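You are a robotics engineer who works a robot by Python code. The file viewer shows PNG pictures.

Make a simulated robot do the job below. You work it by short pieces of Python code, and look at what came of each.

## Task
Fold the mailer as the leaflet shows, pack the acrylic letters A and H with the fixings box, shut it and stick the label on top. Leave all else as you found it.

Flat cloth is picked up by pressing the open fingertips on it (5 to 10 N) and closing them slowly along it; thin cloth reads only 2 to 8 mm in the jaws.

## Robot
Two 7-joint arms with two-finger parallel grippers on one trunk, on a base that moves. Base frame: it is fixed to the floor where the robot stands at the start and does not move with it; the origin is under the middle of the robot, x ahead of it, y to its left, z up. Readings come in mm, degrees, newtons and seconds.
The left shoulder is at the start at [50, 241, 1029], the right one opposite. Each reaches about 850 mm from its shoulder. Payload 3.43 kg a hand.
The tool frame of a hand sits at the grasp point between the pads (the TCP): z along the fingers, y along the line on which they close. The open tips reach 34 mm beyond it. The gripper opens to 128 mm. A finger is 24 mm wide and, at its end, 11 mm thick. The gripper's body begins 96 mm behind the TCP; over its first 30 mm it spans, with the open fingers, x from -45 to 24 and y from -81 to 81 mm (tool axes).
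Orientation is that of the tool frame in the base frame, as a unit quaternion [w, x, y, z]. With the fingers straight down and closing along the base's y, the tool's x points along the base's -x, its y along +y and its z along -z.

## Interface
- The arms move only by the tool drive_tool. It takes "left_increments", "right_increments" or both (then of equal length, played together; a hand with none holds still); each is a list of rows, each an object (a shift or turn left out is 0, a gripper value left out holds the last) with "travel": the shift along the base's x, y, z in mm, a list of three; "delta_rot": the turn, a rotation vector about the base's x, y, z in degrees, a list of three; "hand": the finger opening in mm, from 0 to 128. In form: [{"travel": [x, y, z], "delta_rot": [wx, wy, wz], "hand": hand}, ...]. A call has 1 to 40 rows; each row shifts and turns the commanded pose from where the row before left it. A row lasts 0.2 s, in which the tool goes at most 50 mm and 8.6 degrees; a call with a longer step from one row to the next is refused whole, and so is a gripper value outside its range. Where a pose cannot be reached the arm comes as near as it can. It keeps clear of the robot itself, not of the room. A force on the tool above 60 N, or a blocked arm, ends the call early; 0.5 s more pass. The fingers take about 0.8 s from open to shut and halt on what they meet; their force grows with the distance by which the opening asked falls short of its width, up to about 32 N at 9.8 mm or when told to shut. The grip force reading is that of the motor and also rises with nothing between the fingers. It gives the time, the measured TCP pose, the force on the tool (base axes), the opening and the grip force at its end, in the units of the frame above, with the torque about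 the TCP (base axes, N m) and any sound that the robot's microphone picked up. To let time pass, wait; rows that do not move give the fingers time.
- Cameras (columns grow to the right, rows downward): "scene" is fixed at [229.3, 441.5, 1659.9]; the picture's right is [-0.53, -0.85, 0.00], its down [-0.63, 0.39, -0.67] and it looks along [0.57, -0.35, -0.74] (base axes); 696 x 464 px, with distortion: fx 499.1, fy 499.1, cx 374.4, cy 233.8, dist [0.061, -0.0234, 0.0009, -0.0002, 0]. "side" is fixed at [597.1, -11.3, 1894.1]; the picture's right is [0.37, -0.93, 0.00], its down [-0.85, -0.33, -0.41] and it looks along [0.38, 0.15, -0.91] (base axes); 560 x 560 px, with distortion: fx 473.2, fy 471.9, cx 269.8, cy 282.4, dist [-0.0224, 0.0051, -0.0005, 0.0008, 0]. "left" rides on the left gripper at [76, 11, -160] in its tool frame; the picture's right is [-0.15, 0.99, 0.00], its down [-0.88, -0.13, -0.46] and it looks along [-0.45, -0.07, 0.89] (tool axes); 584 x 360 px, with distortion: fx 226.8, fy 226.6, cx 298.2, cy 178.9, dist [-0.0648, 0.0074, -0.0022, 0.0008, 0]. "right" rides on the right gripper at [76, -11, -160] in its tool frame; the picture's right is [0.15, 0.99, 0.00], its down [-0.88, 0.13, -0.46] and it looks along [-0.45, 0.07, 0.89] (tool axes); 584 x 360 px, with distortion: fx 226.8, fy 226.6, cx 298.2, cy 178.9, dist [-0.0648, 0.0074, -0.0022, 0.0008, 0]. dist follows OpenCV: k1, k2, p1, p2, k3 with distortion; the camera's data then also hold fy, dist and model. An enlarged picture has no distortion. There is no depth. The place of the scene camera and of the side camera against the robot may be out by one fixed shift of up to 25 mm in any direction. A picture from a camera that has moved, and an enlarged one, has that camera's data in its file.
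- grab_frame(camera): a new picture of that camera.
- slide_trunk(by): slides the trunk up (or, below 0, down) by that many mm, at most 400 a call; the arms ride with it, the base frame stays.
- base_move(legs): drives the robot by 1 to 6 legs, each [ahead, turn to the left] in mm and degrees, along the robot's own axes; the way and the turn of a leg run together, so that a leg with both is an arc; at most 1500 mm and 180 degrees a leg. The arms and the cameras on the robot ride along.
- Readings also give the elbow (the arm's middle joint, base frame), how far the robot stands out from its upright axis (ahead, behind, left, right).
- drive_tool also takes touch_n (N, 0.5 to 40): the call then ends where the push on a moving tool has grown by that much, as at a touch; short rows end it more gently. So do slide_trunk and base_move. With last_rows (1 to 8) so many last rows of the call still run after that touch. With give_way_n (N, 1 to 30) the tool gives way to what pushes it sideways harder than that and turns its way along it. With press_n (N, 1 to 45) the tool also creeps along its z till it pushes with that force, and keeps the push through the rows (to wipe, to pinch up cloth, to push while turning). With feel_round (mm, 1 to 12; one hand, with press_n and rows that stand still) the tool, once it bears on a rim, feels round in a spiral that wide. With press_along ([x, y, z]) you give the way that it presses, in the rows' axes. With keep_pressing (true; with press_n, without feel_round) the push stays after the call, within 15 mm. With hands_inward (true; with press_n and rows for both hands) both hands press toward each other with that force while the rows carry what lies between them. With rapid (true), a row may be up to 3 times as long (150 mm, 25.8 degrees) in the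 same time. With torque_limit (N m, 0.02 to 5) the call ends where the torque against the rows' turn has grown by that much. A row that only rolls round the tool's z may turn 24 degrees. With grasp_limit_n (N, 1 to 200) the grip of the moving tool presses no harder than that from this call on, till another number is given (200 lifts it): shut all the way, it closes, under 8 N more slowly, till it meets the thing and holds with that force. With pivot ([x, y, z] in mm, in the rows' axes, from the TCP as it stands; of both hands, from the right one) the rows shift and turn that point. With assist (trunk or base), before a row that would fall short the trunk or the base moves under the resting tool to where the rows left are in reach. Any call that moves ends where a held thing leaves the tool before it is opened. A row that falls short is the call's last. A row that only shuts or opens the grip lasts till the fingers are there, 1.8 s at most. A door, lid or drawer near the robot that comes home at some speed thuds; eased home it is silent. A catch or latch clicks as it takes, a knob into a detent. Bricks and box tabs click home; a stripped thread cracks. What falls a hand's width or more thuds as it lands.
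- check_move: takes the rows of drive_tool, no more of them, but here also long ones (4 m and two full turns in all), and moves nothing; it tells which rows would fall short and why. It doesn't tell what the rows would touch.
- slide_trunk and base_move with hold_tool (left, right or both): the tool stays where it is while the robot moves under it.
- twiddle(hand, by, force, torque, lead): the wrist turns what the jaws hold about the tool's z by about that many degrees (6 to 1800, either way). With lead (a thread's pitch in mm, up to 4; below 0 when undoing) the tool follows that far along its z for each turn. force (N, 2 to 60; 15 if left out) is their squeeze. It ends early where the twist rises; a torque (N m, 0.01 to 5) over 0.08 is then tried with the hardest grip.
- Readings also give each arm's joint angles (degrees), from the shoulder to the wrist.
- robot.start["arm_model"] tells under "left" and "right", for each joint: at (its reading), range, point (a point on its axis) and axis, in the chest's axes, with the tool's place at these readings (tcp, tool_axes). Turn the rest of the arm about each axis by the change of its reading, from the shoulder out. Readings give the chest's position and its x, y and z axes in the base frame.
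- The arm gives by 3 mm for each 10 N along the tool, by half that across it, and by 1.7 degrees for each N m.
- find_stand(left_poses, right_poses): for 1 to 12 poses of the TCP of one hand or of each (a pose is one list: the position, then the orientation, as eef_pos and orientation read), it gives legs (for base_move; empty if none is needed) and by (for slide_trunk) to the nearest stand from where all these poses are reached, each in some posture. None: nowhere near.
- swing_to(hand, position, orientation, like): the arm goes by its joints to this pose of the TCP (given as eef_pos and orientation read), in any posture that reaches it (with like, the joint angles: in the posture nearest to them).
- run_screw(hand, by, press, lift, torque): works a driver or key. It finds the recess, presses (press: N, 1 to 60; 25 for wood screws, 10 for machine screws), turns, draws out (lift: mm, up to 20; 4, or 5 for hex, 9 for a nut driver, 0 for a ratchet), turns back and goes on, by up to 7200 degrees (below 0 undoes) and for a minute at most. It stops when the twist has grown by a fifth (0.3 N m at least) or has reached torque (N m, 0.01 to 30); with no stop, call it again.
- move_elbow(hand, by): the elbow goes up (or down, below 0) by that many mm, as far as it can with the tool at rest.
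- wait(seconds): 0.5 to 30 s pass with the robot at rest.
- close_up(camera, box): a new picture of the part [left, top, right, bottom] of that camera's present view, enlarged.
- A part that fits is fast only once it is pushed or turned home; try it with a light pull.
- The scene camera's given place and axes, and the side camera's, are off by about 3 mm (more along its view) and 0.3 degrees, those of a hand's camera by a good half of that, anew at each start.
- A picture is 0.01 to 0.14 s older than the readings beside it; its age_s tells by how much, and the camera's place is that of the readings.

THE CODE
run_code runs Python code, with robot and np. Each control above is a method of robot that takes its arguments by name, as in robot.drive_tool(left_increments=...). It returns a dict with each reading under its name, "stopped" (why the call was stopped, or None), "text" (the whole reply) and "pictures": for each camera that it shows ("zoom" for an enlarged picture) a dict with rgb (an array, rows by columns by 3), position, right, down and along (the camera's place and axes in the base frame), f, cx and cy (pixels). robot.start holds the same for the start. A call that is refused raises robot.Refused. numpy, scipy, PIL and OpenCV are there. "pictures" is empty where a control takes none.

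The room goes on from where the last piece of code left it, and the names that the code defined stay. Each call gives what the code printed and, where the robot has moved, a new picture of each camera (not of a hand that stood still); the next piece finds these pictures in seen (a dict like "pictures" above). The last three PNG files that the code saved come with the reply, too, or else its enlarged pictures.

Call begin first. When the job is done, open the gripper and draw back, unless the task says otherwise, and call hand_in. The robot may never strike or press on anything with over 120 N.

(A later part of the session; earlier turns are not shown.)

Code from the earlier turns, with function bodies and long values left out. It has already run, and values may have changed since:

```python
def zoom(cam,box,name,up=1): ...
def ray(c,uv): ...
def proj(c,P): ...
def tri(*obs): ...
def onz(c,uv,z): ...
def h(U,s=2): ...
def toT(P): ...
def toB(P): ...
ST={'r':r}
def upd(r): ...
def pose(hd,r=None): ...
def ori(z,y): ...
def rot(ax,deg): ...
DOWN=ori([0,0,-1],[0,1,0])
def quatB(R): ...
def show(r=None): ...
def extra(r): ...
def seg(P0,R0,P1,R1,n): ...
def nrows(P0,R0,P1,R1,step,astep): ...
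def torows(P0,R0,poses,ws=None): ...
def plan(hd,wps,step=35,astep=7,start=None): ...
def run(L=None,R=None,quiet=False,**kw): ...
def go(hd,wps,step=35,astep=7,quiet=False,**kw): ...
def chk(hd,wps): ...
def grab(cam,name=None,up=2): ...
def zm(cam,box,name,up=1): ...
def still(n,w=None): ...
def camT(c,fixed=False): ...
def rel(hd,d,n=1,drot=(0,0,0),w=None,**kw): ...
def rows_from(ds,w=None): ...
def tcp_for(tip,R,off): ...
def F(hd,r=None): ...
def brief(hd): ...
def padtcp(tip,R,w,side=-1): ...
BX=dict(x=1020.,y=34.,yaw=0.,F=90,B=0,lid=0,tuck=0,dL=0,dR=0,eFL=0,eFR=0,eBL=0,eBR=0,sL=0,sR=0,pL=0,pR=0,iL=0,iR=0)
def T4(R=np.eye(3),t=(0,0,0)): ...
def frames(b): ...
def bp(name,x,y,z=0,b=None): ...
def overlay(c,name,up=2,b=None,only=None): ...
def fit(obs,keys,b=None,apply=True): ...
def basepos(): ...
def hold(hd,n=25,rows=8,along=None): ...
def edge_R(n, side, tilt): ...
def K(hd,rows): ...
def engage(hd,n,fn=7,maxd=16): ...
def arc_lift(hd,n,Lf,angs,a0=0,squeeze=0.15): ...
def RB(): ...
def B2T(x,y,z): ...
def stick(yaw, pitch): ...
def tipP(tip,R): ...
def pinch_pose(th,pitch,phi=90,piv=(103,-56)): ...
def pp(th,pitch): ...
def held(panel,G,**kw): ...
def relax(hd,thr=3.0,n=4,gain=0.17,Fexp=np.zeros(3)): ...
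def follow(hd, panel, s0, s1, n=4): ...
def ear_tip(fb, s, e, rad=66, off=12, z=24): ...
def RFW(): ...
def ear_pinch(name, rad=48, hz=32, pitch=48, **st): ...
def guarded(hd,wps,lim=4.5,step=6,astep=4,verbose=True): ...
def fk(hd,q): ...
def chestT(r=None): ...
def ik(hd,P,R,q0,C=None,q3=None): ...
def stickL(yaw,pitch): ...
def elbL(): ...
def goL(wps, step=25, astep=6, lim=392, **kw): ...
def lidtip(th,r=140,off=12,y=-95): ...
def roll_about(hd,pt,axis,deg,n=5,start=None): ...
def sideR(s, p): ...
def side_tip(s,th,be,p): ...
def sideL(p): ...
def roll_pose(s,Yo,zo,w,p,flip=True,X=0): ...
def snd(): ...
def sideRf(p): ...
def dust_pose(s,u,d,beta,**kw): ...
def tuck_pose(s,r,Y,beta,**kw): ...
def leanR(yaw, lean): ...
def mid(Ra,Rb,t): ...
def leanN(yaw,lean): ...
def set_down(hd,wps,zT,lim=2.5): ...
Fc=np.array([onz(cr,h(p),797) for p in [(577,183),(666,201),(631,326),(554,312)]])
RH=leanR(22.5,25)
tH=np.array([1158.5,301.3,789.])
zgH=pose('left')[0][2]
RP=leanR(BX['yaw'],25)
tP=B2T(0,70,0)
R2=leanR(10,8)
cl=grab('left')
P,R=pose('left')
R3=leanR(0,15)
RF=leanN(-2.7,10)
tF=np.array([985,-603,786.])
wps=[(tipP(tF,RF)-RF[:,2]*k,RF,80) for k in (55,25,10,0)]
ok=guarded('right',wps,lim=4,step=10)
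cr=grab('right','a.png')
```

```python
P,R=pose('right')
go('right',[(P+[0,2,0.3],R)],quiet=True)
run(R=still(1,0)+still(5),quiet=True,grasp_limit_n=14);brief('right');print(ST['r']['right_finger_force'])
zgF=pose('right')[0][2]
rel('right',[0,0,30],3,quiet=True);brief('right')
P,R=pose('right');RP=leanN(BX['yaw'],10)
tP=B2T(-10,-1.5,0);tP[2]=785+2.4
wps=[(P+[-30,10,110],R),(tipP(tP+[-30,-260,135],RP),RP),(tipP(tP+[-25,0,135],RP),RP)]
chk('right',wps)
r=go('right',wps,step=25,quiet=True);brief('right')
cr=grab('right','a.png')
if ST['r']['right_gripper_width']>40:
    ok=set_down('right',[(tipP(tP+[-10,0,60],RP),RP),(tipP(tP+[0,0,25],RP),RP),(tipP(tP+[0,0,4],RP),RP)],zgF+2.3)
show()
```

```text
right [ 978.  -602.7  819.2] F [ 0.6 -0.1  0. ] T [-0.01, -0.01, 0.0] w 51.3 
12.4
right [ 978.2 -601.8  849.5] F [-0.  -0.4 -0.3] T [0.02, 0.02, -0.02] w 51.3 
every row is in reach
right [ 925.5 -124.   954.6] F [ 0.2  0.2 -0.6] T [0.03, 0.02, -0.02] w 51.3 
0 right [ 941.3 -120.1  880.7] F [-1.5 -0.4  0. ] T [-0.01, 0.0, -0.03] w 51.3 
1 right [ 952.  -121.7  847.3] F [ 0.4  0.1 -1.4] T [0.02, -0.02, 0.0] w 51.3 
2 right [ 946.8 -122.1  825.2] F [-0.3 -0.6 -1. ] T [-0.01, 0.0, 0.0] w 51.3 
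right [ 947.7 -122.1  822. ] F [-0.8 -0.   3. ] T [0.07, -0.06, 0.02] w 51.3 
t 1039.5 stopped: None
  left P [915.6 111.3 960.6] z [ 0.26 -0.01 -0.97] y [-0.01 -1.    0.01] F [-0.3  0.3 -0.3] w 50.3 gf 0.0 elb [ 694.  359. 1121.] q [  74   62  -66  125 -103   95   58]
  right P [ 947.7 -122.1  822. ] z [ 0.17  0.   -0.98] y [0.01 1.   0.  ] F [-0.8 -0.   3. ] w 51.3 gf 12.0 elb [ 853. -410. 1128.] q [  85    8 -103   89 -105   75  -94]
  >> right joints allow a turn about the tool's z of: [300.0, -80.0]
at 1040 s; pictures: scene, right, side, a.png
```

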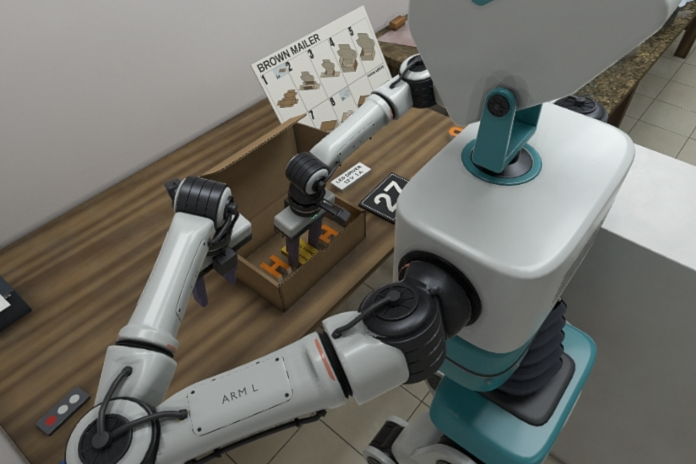

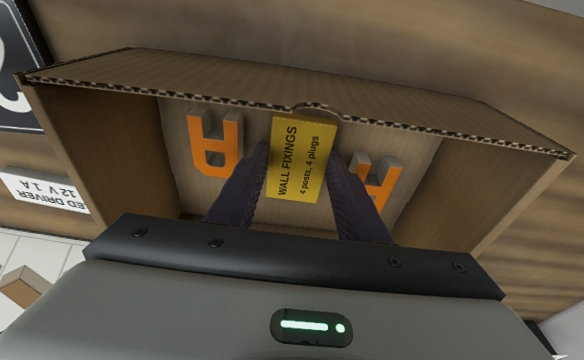

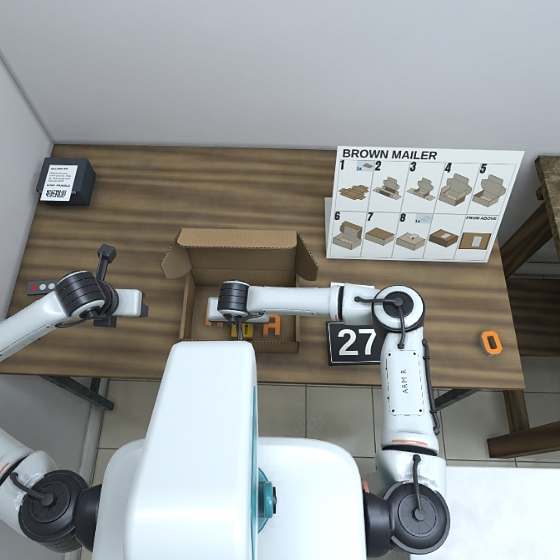

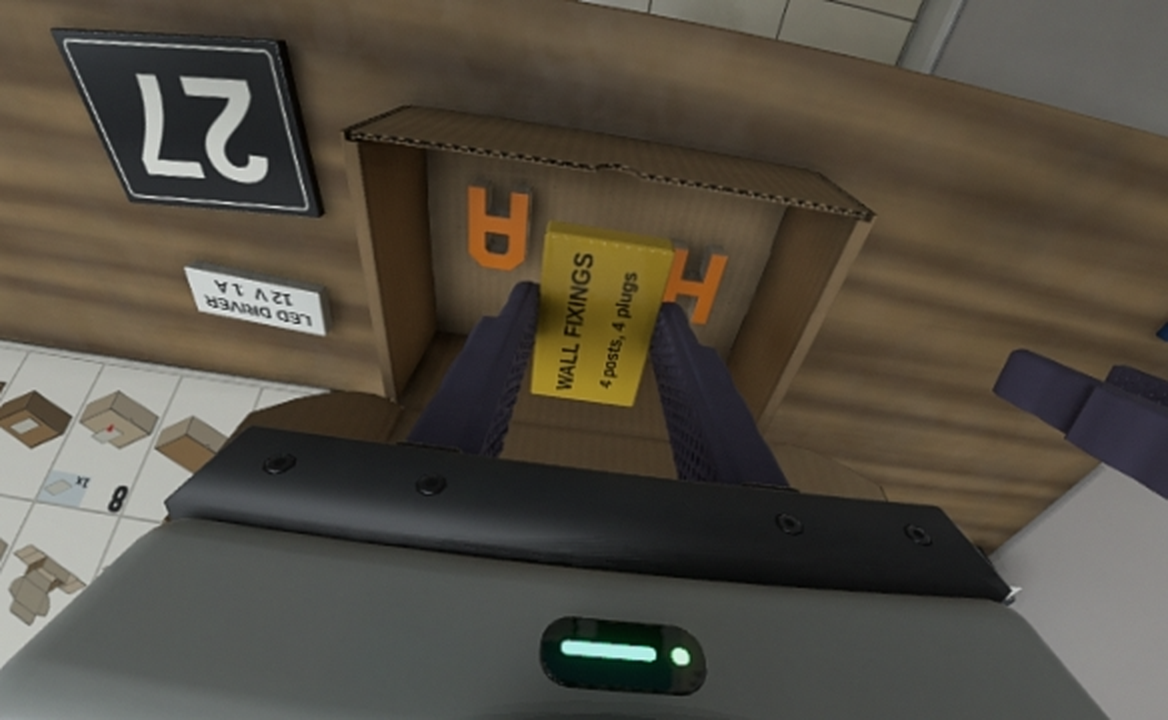

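```python
run(R=still(1,62)+still(3),quiet=True,grasp_limit_n=200);print(snd())
P,R=pose('right')
go('right',[(P+[-6,0,40],R),(P+[-30,0,145],R)],step=20,quiet=True);brief('right')
cr=grab('right','a.png')
P,R=pose('right')
Rv=RB()@DOWN
wps=[(P+[-10,-150,20],Rv,34),(np.array([900,-400,1010]),rot('z',-90)@Rv),(np.array([920,-400,1020]),leanR(30,15))]
chk('right',wps);go('right',wps,step=30,quiet=True)
r=upd(robot.base_move(legs=[[-130,0]]));print(r['stopped'],basepos());show()
c2=zm('side',(140,170,340,370),'c.png',1);overlay(c2,'c.png',2)
```

```text
[]
right [ 916.8 -121.9  966.9] F [-0.1 -0.1 -0.4] T [0.01, 0.02, -0.02] w 61.4 
every row is in reach
robot [ 366.9 -148.9] 0.6 chest z 1157.5
None None
t 1050.4 stopped: None
  left P [792.3 109.2 961.7] z [ 0.26 -0.01 -0.97] y [-0.01 -1.    0.01] F [0.2 0.7 0.1] w 50.3 gf 0.2 elb [ 568.  356. 1123.] q [  74   62  -66  125 -103   95   58]
  right P [ 795.7 -402.8 1019.6] z [ 0.23  0.13 -0.97] y [ 0.5  -0.87 -0.  ] F [-0.5 -1.1 -0.2] w 34.6 gf 0.1 elb [ 560. -668. 1198.] q [107  67 -92 121 -83  85  25]
at 1050 s; pictures: scene, right, left, side, a.png, c.png
```

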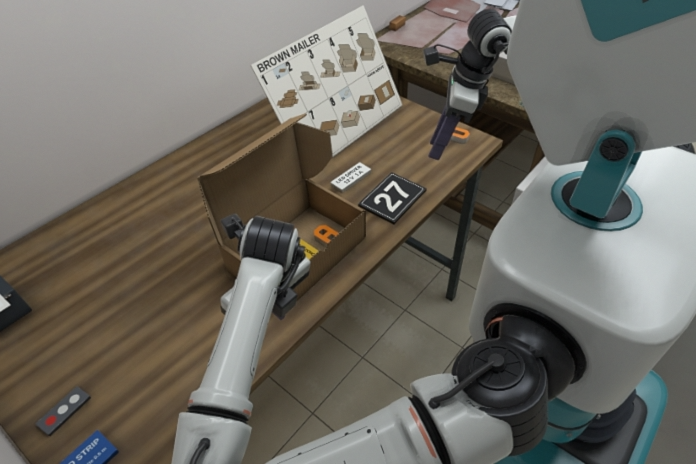

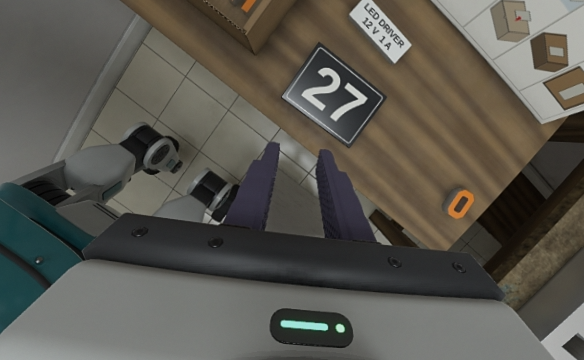

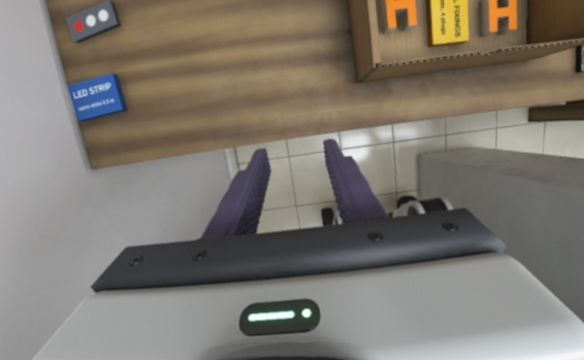

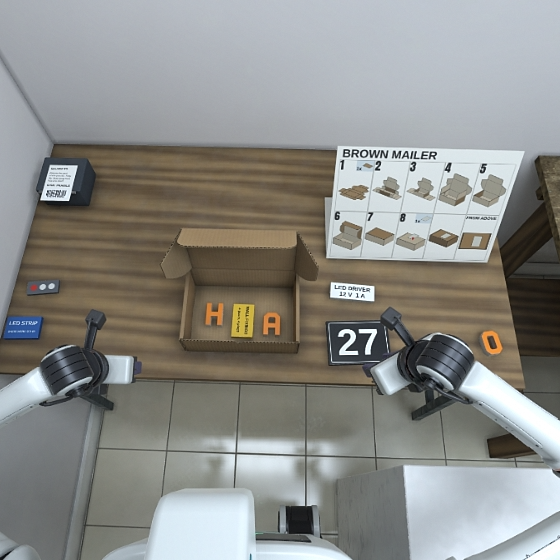

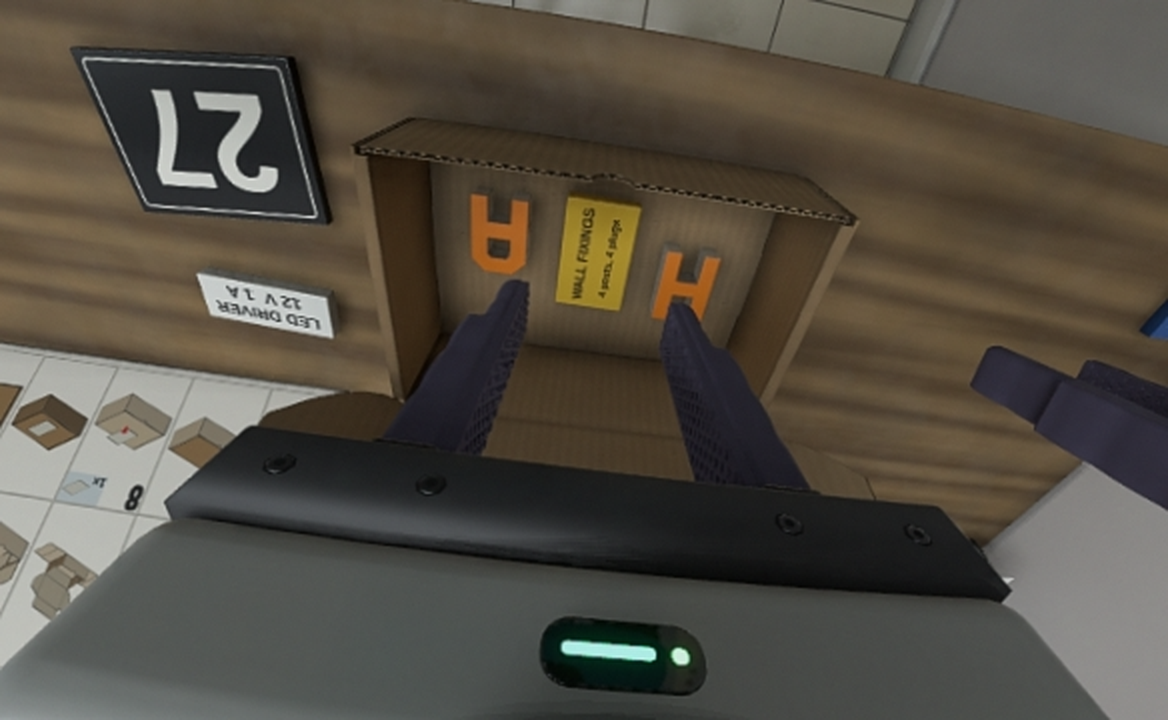

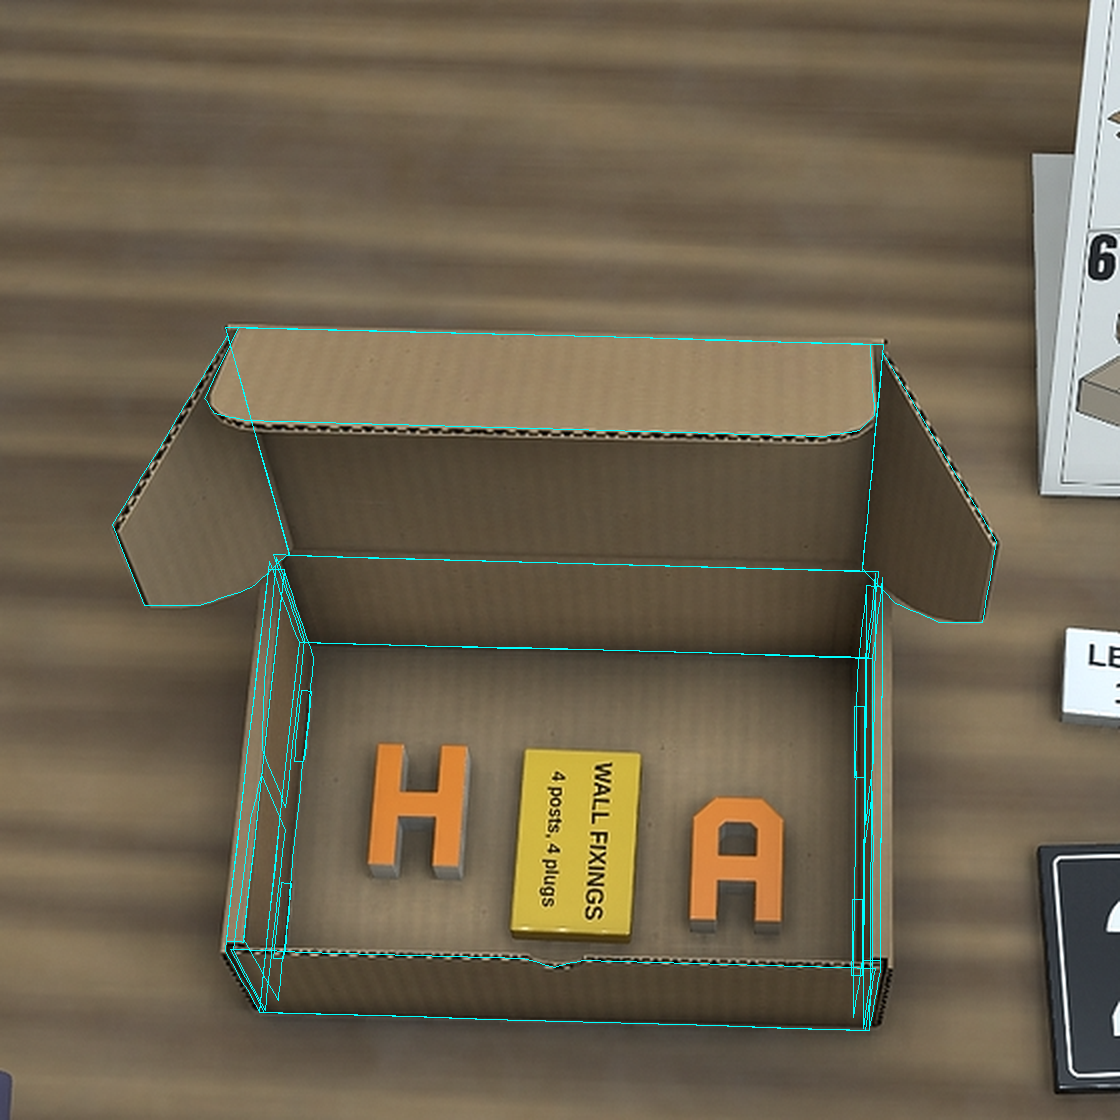

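```python
def dp(s,back=0,**kw):
    P,R=dust_pose(s,108,50,26,**kw);return (P-R[:,2]*back,R)
for hd,s,k in (('left',1,'dL'),('right',-1,'dR')):
    w=[dp(s,75),dp(s,0),dp(s,0,**{k:93})]+[dp(s,0,**{k:93,'lid':a}) for a in (15,30,45)]+[dp(s,50,**{k:93,'lid':45})]
    print(hd,[x[0].round().tolist() for x in w]);chk(hd,w)
```

```text
left [[988.0, 52.0, 1083.0], [1011.0, 36.0, 1014.0], [1003.0, 0.0, 1014.0], [960.0, 0.0, 990.0], [932.0, 0.0, 961.0], [913.0, 0.0, 926.0], [866.0, -1.0, 943.0]]
left hand would fall short: row 15, 16 (row 15: joint 3, 5 at its end (1 is at the shoulder); short by 10.0 mm and 4.0 degrees; another posture of the arm reaches the last pose; with assist the robot looks for a place from which the rows are in reach)
right [[991.0, -299.0, 1083.0], [1013.0, -281.0, 1013.0], [1002.0, -241.0, 1014.0], [959.0, -241.0, 990.0], [932.0, -241.0, 961.0], [913.0, -241.0, 926.0], [866.0, -240.0, 943.0]]
every row is in reach
at 1050 s; pictures: scene, side
```

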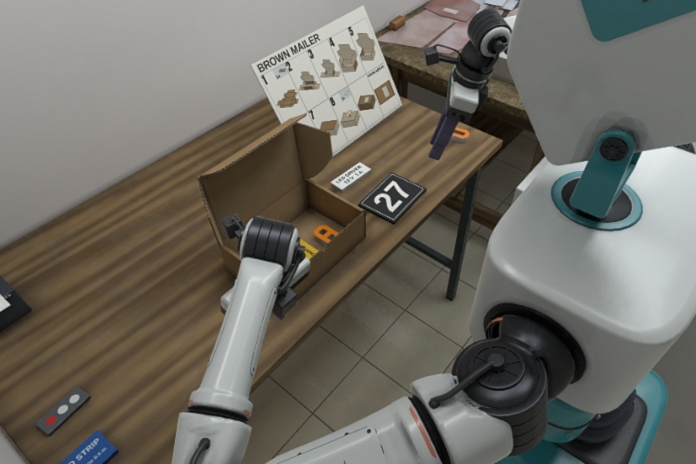

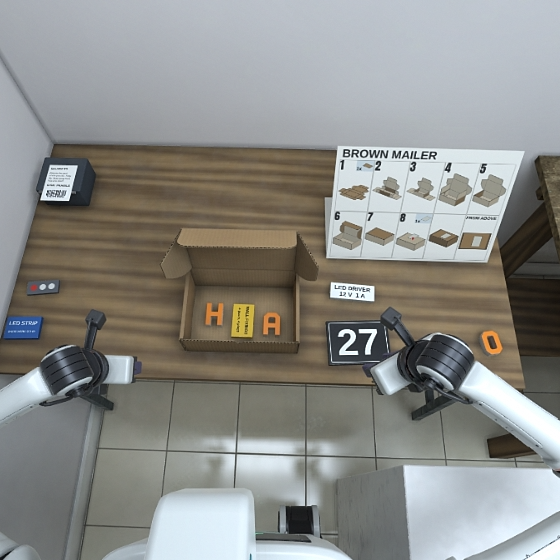

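```python
Pl,Rl=dp(1,75);Pr,Rr_=dp(-1,75)
print(goL([(Pl+[-70,30,0],Rl,36),(Pl,Rl,36)]))
go('right',[(Pr+[-70,-30,0],Rr_,36),(Pr,Rr_,36)],step=25,quiet=True);show()
cl=grab('left');overlay(cl,'a.png',2);cr=grab('right');overlay(cr,'b.png',2)
```

```text
ok elbow [ 684.  245. 1174.] [ 91  32 -63  70 -99  94   6]
True
t 1057.8 stopped: None
  left P [ 987.6   52.1 1082.2] z [ 0.31 -0.21 -0.93] y [-0.49 -0.87  0.04] F [-0.2  0.2 -0.6] w 36.4 gf 0.0 elb [ 684.  243. 1171.] q [ 91  32 -63  70 -99  94   6]
  right P [ 991.3 -298.3 1082.7] z [ 0.29  0.25 -0.92] y [ 0.55 -0.83 -0.05] F [ 0.5 -0.1  0.2] w 36.5 gf 0.1 elb [ 688. -534. 1230.] q [105  31 -89  70 -81  81   8]
  >> right joints allow a turn about the tool's z of: [170.0, -180.0]
at 1058 s; pictures: scene, right, left, side, a.png, b.png
```

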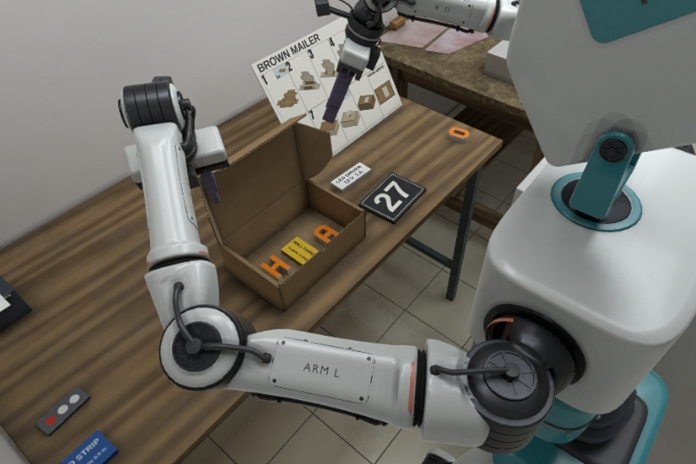

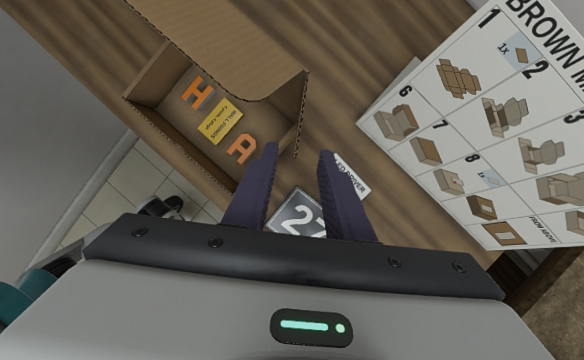

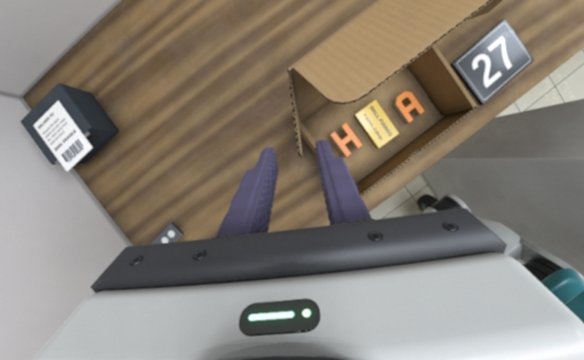

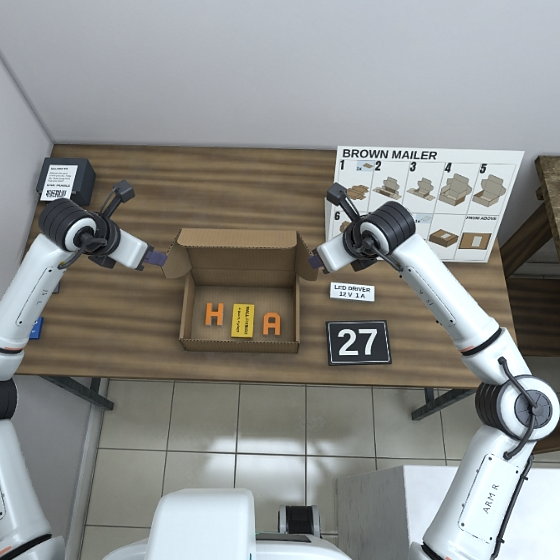

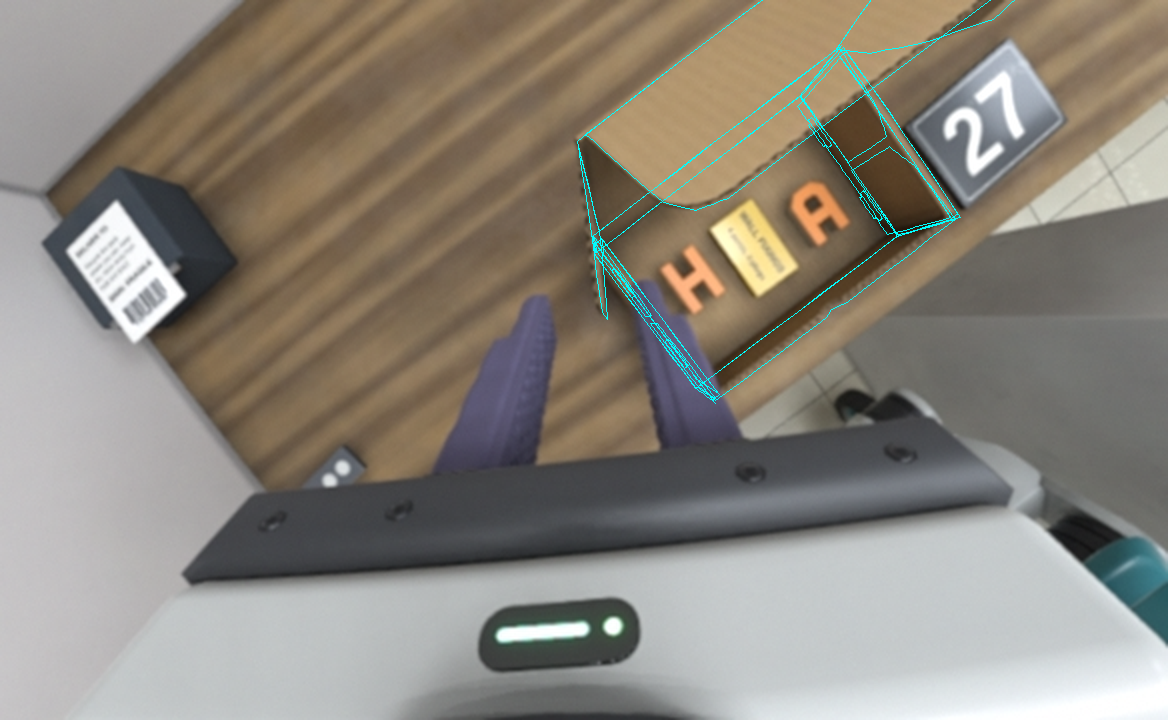

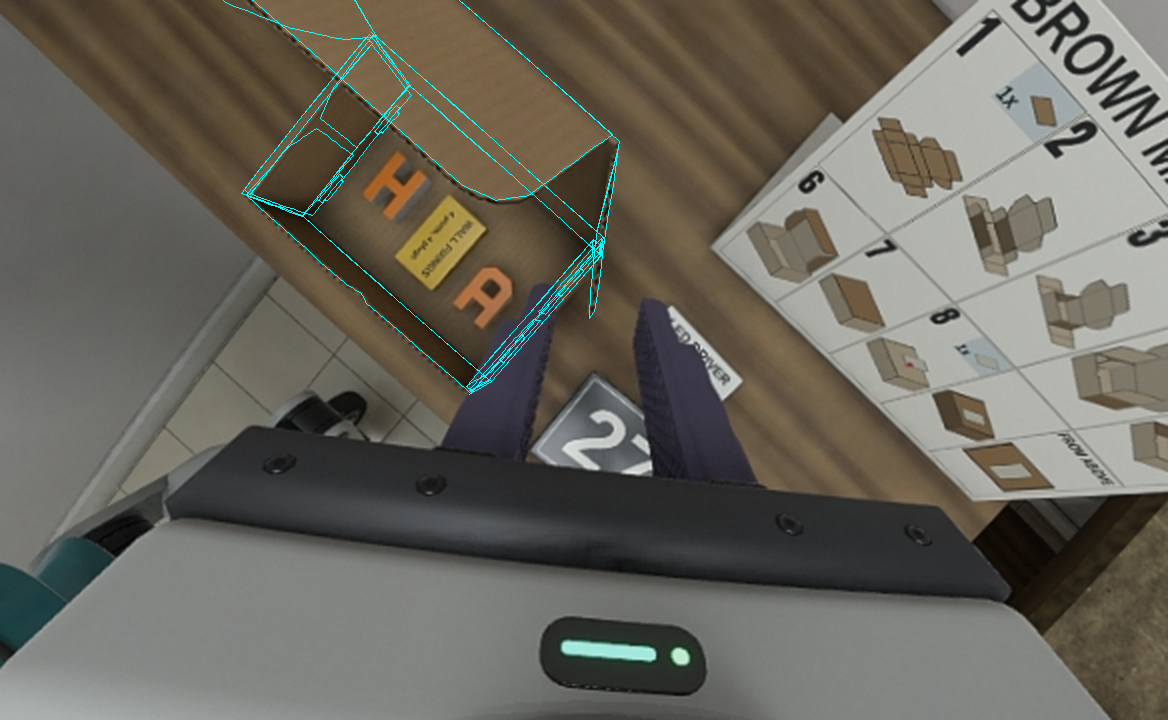

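```python
def test(hd,s,k,amax,back=50):
    w=[dp(s,0),dp(s,0,**{k:93})]+[dp(s,0,**{k:93,'lid':a}) for a in np.linspace(10,amax,4)]+[dp(s,back,**{k:93,'lid':amax})]
    print(hd,amax,len(plan(hd,w,60,12)),end=' ');chk(hd,w)
for a in (35,40,45): test('left',1,'dL',a)
r=upd(robot.slide_trunk(by=-90,hold_tool='both'));show()
for a in (40,45,50): test('left',1,'dL',a)
test('right',-1,'dR',48)
```

```text
left 35 11 every row is in reach
left 40 11 every row is in reach
left 45 11 left hand would fall short: row 10, 11 (row 10: joint 3, 5 at its end (1 is at the shoulder); short by 9.0 mm and 3.0 degrees; another posture of the arm reaches the last pose; with assist the robot looks for a place from which the rows are in reach)
t 1059.9 stopped: None
  left P [ 987.4   51.6 1081.9] z [ 0.31 -0.21 -0.93] y [-0.5  -0.87  0.04] F [-0.1 -0.1 -0.5] w 36.4 gf 0.0 elb [ 689.  214. 1137.] q [102  26 -62  58 -97 102   2]
  right P [ 991.6 -298.5 1082.5] z [ 0.29  0.25 -0.92] y [ 0.55 -0.83 -0.05] F [ 0.7 -0.  -0.4] w 36.5 gf 0.0 elb [ 688. -500. 1183.] q [113  25 -87  58 -77  90   3]
left 40 11 every row is in reach
left 45 11 every row is in reach
left 50 14 every row is in reach
right 48 15 every row is in reach
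at 1060 s; pictures: scene, side
```

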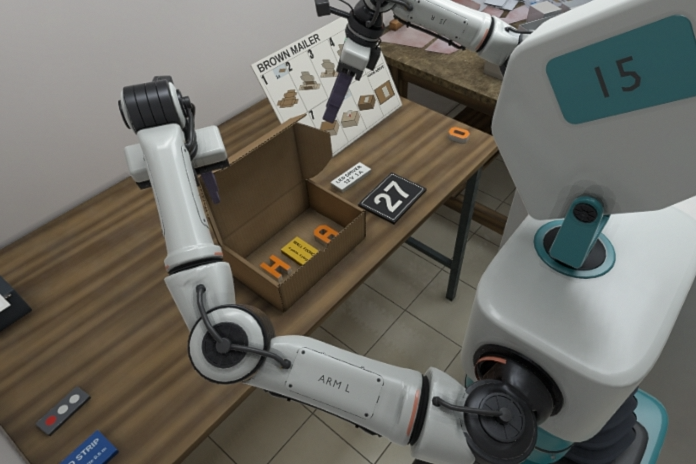

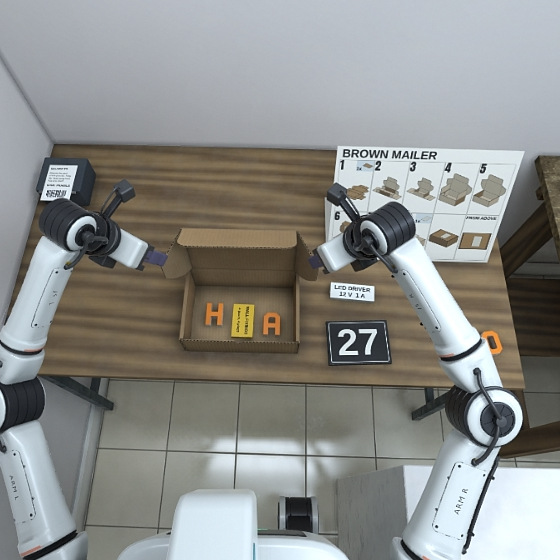

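```python
def elbR(): return toT(ST['r']['right_elbow'])
C0=chestT();print(C0[:3,3].round())
for dz in (0,45,90):
    C=C0.copy();C[2,3]+=dz
    for hd,s,k in (('right',-1,'dR'),('left',1,'dL')):
        P,R=dp(s,0,**{k:93,'lid':43});out=[]
        for q3 in (-110,-90,-70,-50,-30):
            q,e,pts=ik(hd,P,R,np.array([50,40,q3,110,-150,70,80.]),C,q3)
            out.append((int(q[2]),int(q[4]),round(e),pts[3].round().astype(int).tolist()))
        print(dz,hd,out)
```

```text
[ 367. -152. 1071.]
0 right [(-109, -159, 0, [700, -522, 1109]), (-98, -163, 1, [697, -533, 1060]), (-97, -163, 2, [697, -534, 1056]), (-96, -163, 4, [696, -534, 1052]), (-95, -163, 5, [696, -534, 1049])]
0 left [(-109, -163, 0, [656, 282, 1099]), (-104, -163, 2, [654, 286, 1080]), (-100, -163, 4, [653, 288, 1068]), (-96, -163, 7, [651, 290, 1058]), (-93, -163, 9, [650, 291, 1047])]
45 right [(-117, -163, 1, [707, -509, 1143]), (-115, -163, 2, [707, -511, 1139]), (-114, -163, 3, [706, -512, 1135]), (-113, -163, 5, [706, -514, 1131]), (-112, -163, 6, [706, -515, 1128])]
45 left [(-134, -163, 3, [676, 229, 1206]), (-131, -163, 5, [676, 237, 1195]), (-127, -163, 8, [674, 245, 1184]), (-124, -163, 10, [673, 251, 1173]), (-121, -163, 12, [671, 257, 1162])]
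90 right [(-130, -163, 1, [718, -469, 1207]), (-129, -163, 3, [718, -471, 1204]), (-129, -163, 4, [718, -473, 1201]), (-128, -163, 5, [718, -475, 1198]), (-127, -163, 6, [717, -477, 1195])]
90 left [(-146, -163, 8, [696, 164, 1268]), (-146, -163, 8, [696, 164, 1268]), (-146, -163, 8, [696, 164, 1268]), (-145, -163, 9, [696, 170, 1263]), (-143, -163, 11, [696, 177, 1257])]
at 1060 s; pictures: none, as the robot has not moved
```

```python
def both(wl,wr,hold=3,**kw):
    L=plan('left',wl,45,8);R=plan('right',wr,45,8)
    assert len(L)==len(R),(len(L),len(R))
    return run(L=L+still(hold),R=R+still(hold),quiet=True,**kw)
def follow2(s0,s1,n=4):
    W=[]
    for hd,pn,s in (('left','dL',1),('right','dR',-1)):
        P,R=pose(hd);y=BX['y']-s*1.5;G=np.linalg.inv(frames(dict(BX,**s0,y=y))[pn])@T4(R,P)
        W.append([held(pn,G,y=y,**{k:s0[k]+(s1[k]-s0[k])*(i+1)/n for k in s0}) for i in range(n)])
    both(*W);print(s1,'err',[(pose(hd)[0]-w[-1][0]).round(1).tolist() for hd,w in zip(('left','right'),W)],'elb',elbL().round(),elbR().round());print('  ',end='');brief('left');print('  ',end='');brief('right')
for ks in ((60,45),(35,25),(15,8,0)):
    both([dp(1,k) for k in ks],[dp(-1,k) for k in ks]);brief('left');brief('right')
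    if max(np.linalg.norm(F('left')),np.linalg.norm(F('right')))>4: print('HALT');break
else:
    run(L=still(1,0)+still(3),R=still(1,0)+still(3),quiet=True);brief('left');brief('right')
    follow2({'dL':60,'dR':56},{'dL':76,'dR':74})
    follow2({'dL':76,'dR':74},{'dL':93,'dR':93});BX.update(dL=93,dR=93)
show()
c2=zm('side',(140,170,340,370),'c.png',1);overlay(c2,'c.png',2)
```

```text
left [ 998.5   44.5 1055.6] F [-0.  -0.3  0.3] T [-0.0, -0.01, 0.0] w 36.4 
right [ 999.8 -290.5 1054.8] F [-0.4  0.3 -0.7] T [-0.01, 0.0, -0.01] w 36.5 
left [1002.5   43.8 1036.4] F [-0.4  0.8  0. ] T [0.02, -0.04, 0.01] w 36.4 
right [1004.7 -288.8 1037. ] F [ 0.2 -0.5  0.3] T [0.01, -0.01, -0.04] w 36.5 
left [1012.    36.  1015.6] F [0.2 1.  0.7] T [0.0, 0.01, 0.02] w 36.4 
right [1012.9 -280.1 1013.2] F [ 0.4 -0.3  0.2] T [-0.02, 0.02, -0.03] w 36.5 
left [1010.2   35.  1014.8] F [-0.2 -2.6 -0.5] T [0.34, -0.02, -0.13] w 2.0 
right [1013.3 -280.  1012.8] F [-0.3  1.6 -0.7] T [-0.19, -0.07, 0.15] w 1.9 
{'dL': 76, 'dR': 74} err [[0.7, -0.6, 0.1], [0.3, 0.5, 1.0]] elb [ 701.  202. 1109.] [ 704. -487. 1168.]
  left [1003.9   17.4 1015.4] F [-0.3 -1.9 -0.4] T [0.22, 0.18, -0.19] w 2.0 
  right [1004.9 -261.1 1014.5] F [ 0.5  2.4 -0.3] T [-0.11, -0.04, 0.11] w 1.9 
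{'dL': 93, 'dR': 93} err [[-0.3, -1.6, -1.0], [-0.1, -0.8, -1.2]] elb [ 712.  180. 1118.] [ 705. -449. 1180.]
  left [1001.9   -3.5 1014.5] F [-1.2 -2.8  1.8] T [-0.05, 0.15, -0.32] w 2.0 
  right [1002.3 -240.8 1013.5] F [ 0.   3.4 -1.9] T [0.08, -0.02, 0.28] w 1.9 
t 1068.0 stopped: None
  left P [1001.9   -3.5 1014.5] z [ 0.36  0.01 -0.93] y [ 0.04 -1.    0.  ] F [-1.2 -2.8  1.8] w 2.0 gf 32.1 elb [ 712.  180. 1118.] q [  98   19  -70   64 -109   98   43]
  right P [1002.3 -240.8 1013.5] z [ 0.37 -0.02 -0.93] y [-0.05 -1.    0.  ] F [ 0.   3.4 -1.9] w 1.9 gf 31.4 elb [ 705. -449. 1180.] q [111  14 -96  62 -89  86  51]
  >> left joints allow a turn about the tool's z of: [210.0, -130.0]
  >> right joints allow a turn about the tool's z of: [120.0, -220.0]
at 1068 s; pictures: scene, right, left, side, c.png
```

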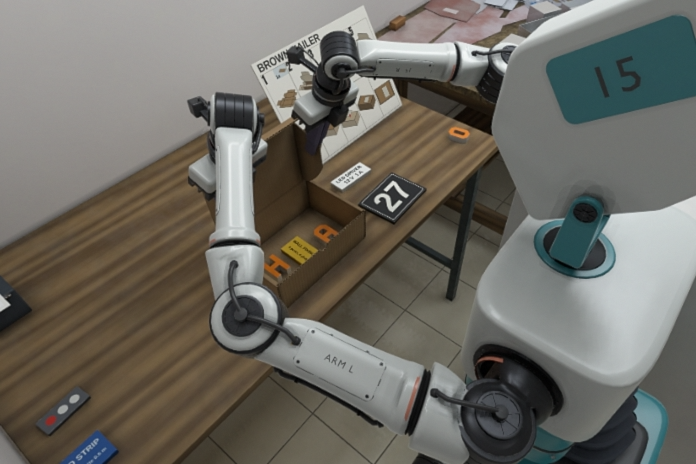

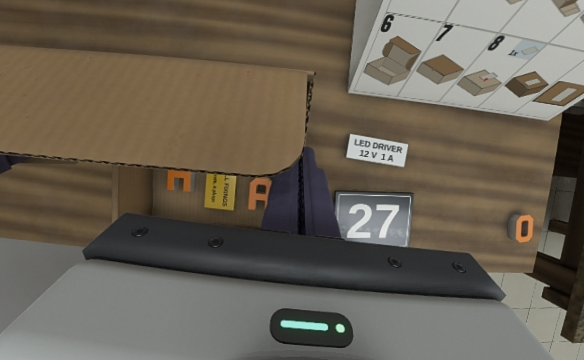

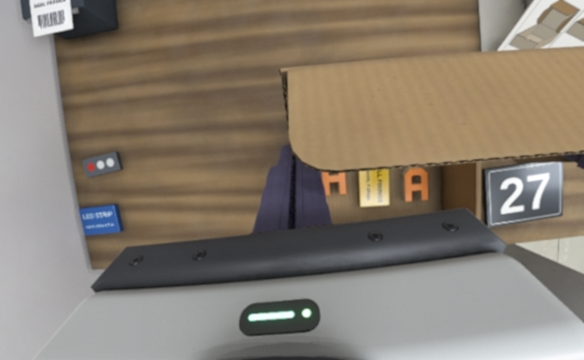

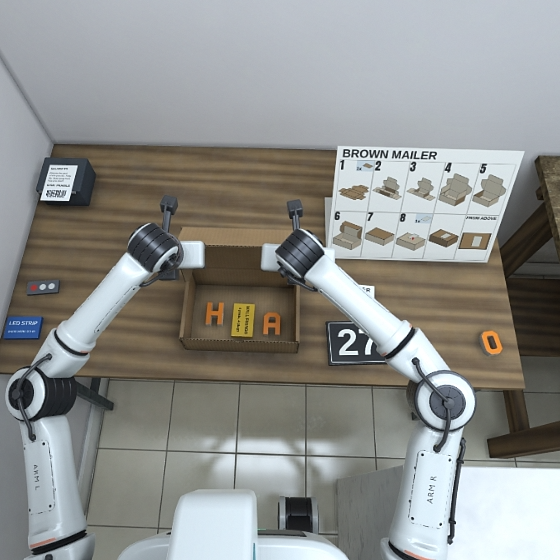

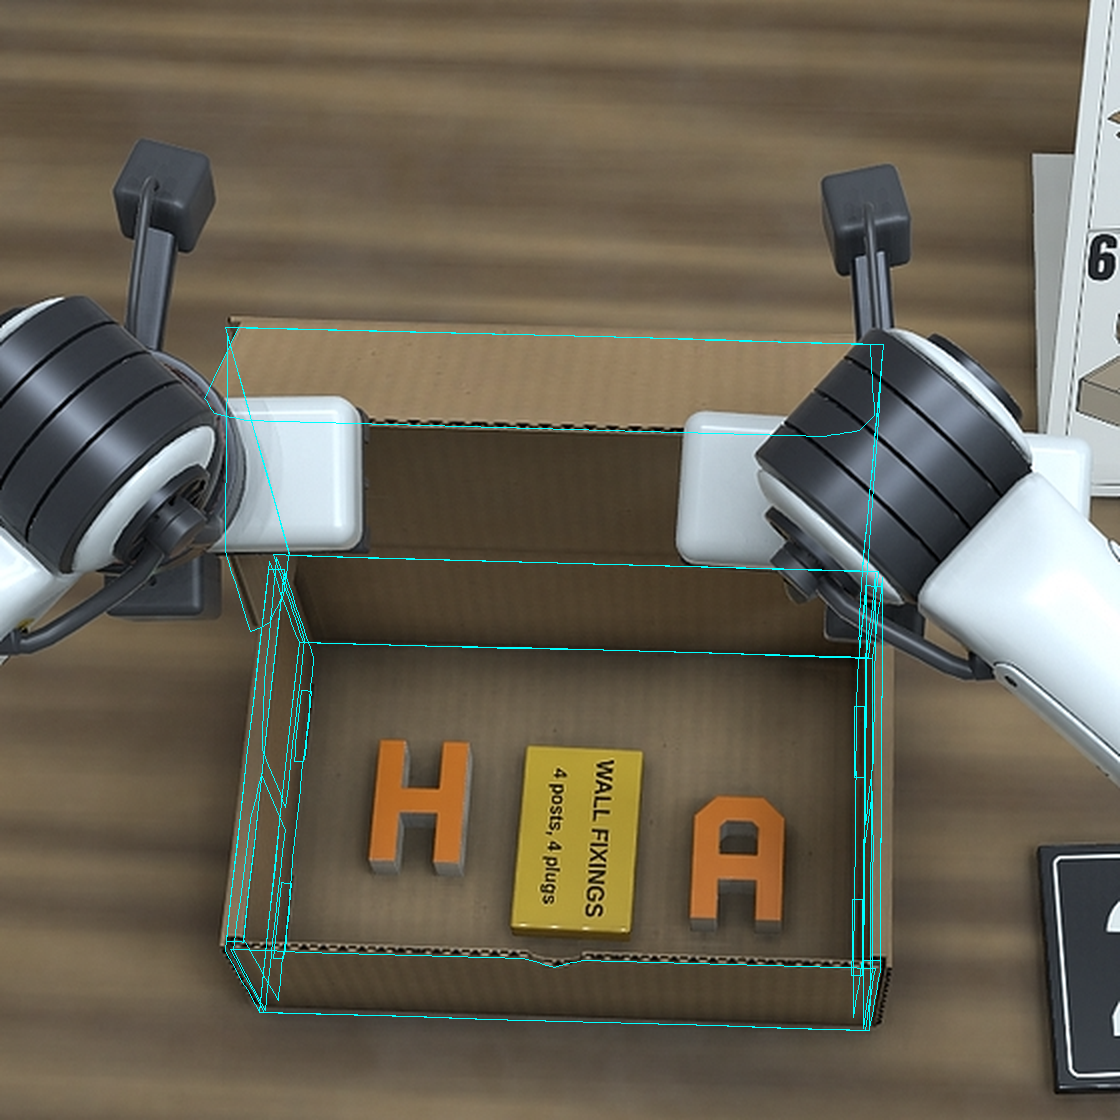

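```python
BX.update(x=967,y=-121.3,yaw=-0.5,lid=-4)
a0=-4
for a in (8,16,24,32,41):
    follow2({'lid':a0},{'lid':a},3);a0=a
    if max(np.linalg.norm(F('left')),np.linalg.norm(F('right')))>9 or elbL()[1]>385 or (elbR()[2]<1030 and elbR()[0]<700): print('HALT');break
BX['lid']=a0;show()
c2=zm('side',(140,170,340,370),'c.png',1);overlay(c2,'c.png',2)
c1=zm('scene',(170,120,400,320),'b.png',1)
```

```text
{'lid': 8} err [[1.2, 2.0, -0.2], [-0.1, 0.4, 0.6]] elb [ 691.  230. 1093.] [ 694. -492. 1183.]
  left [974.5  -1.3 999.5] F [ 0.5 -4.9  2.6] T [-0.0, 0.12, -0.35] w 2.0 
  right [ 973.7 -240.1  999.8] F [-0.5  3.7 -0.9] T [0.0, 0.01, 0.37] w 1.9 
{'lid': 16} err [[-1.4, -1.0, 1.7], [-0.5, -1.6, 1.0]] elb [ 677.  254. 1074.] [ 688. -514. 1180.]
  left [956.   -2.2 988.3] F [-0.2 -3.5  1.7] T [0.01, 0.18, -0.31] w 2.0 
  right [ 956.1 -241.5  988.1] F [ 0.2  4.  -1.1] T [0.07, -0.0, 0.34] w 1.9 
{'lid': 24} err [[0.9, -0.7, 1.8], [1.0, 0.8, 0.9]] elb [ 665.  273. 1058.] [ 682. -519. 1175.]
  left [941.5  -2.7 974.7] F [ 1.3 -4.7  1.9] T [0.16, 0.2, -0.35] w 2.0 
  right [ 941.8 -240.6  974. ] F [-0.1  5.  -1.7] T [-0.05, -0.09, 0.43] w 1.9 
{'lid': 32} err [[-0.3, 1.7, 1.1], [1.6, 0.0, 1.0]] elb [ 657.  281. 1037.] [ 685. -520. 1165.]
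  left [928.   -0.9 958.6] F [ 1.9 -3.1  2.3] T [0.27, 0.13, -0.24] w 2.0 
  right [ 930.1 -240.5  958.1] F [-0.5  3.7 -0.8] T [-0.12, -0.15, 0.28] w 1.9 
{'lid': 41} err [[2.0, -1.5, -2.2], [-2.3, 1.2, -1.7]] elb [ 648.  293. 1038.] [ 698. -509. 1146.]
  left [917.9  -2.3 935. ] F [ 0.5 -4.5  1.6] T [0.15, 0.16, -0.36] w 2.0 
  right [ 915.7 -239.2  935.6] F [ 0.9  3.6 -0.9] T [-0.24, -0.07, 0.2] w 1.9 
t 1074.7 stopped: None
  left P [917.9  -2.3 935. ] z [ 0.91  0.01 -0.4 ] y [ 0.03 -1.    0.04] F [ 0.5 -4.5  1.6] w 2.0 gf 32.4 elb [ 648.  293. 1038.] q [  83   44  -90  128 -163   84   91]
  right P [ 915.7 -239.2  935.6] z [ 0.92 -0.03 -0.4 ] y [-0.05 -1.   -0.03] F [ 0.9  3.6 -0.9] w 1.9 gf 31.8 elb [ 698. -509. 1146.] q [ 108   26 -116  124 -152   86  115]
  >> left joints allow a turn about the tool's z of: [310.0, -80.0]
  >> right joints allow a turn about the tool's z of: [80.0, -320.0]
at 1075 s; pictures: scene, right, left, side, c.png, b.png
```

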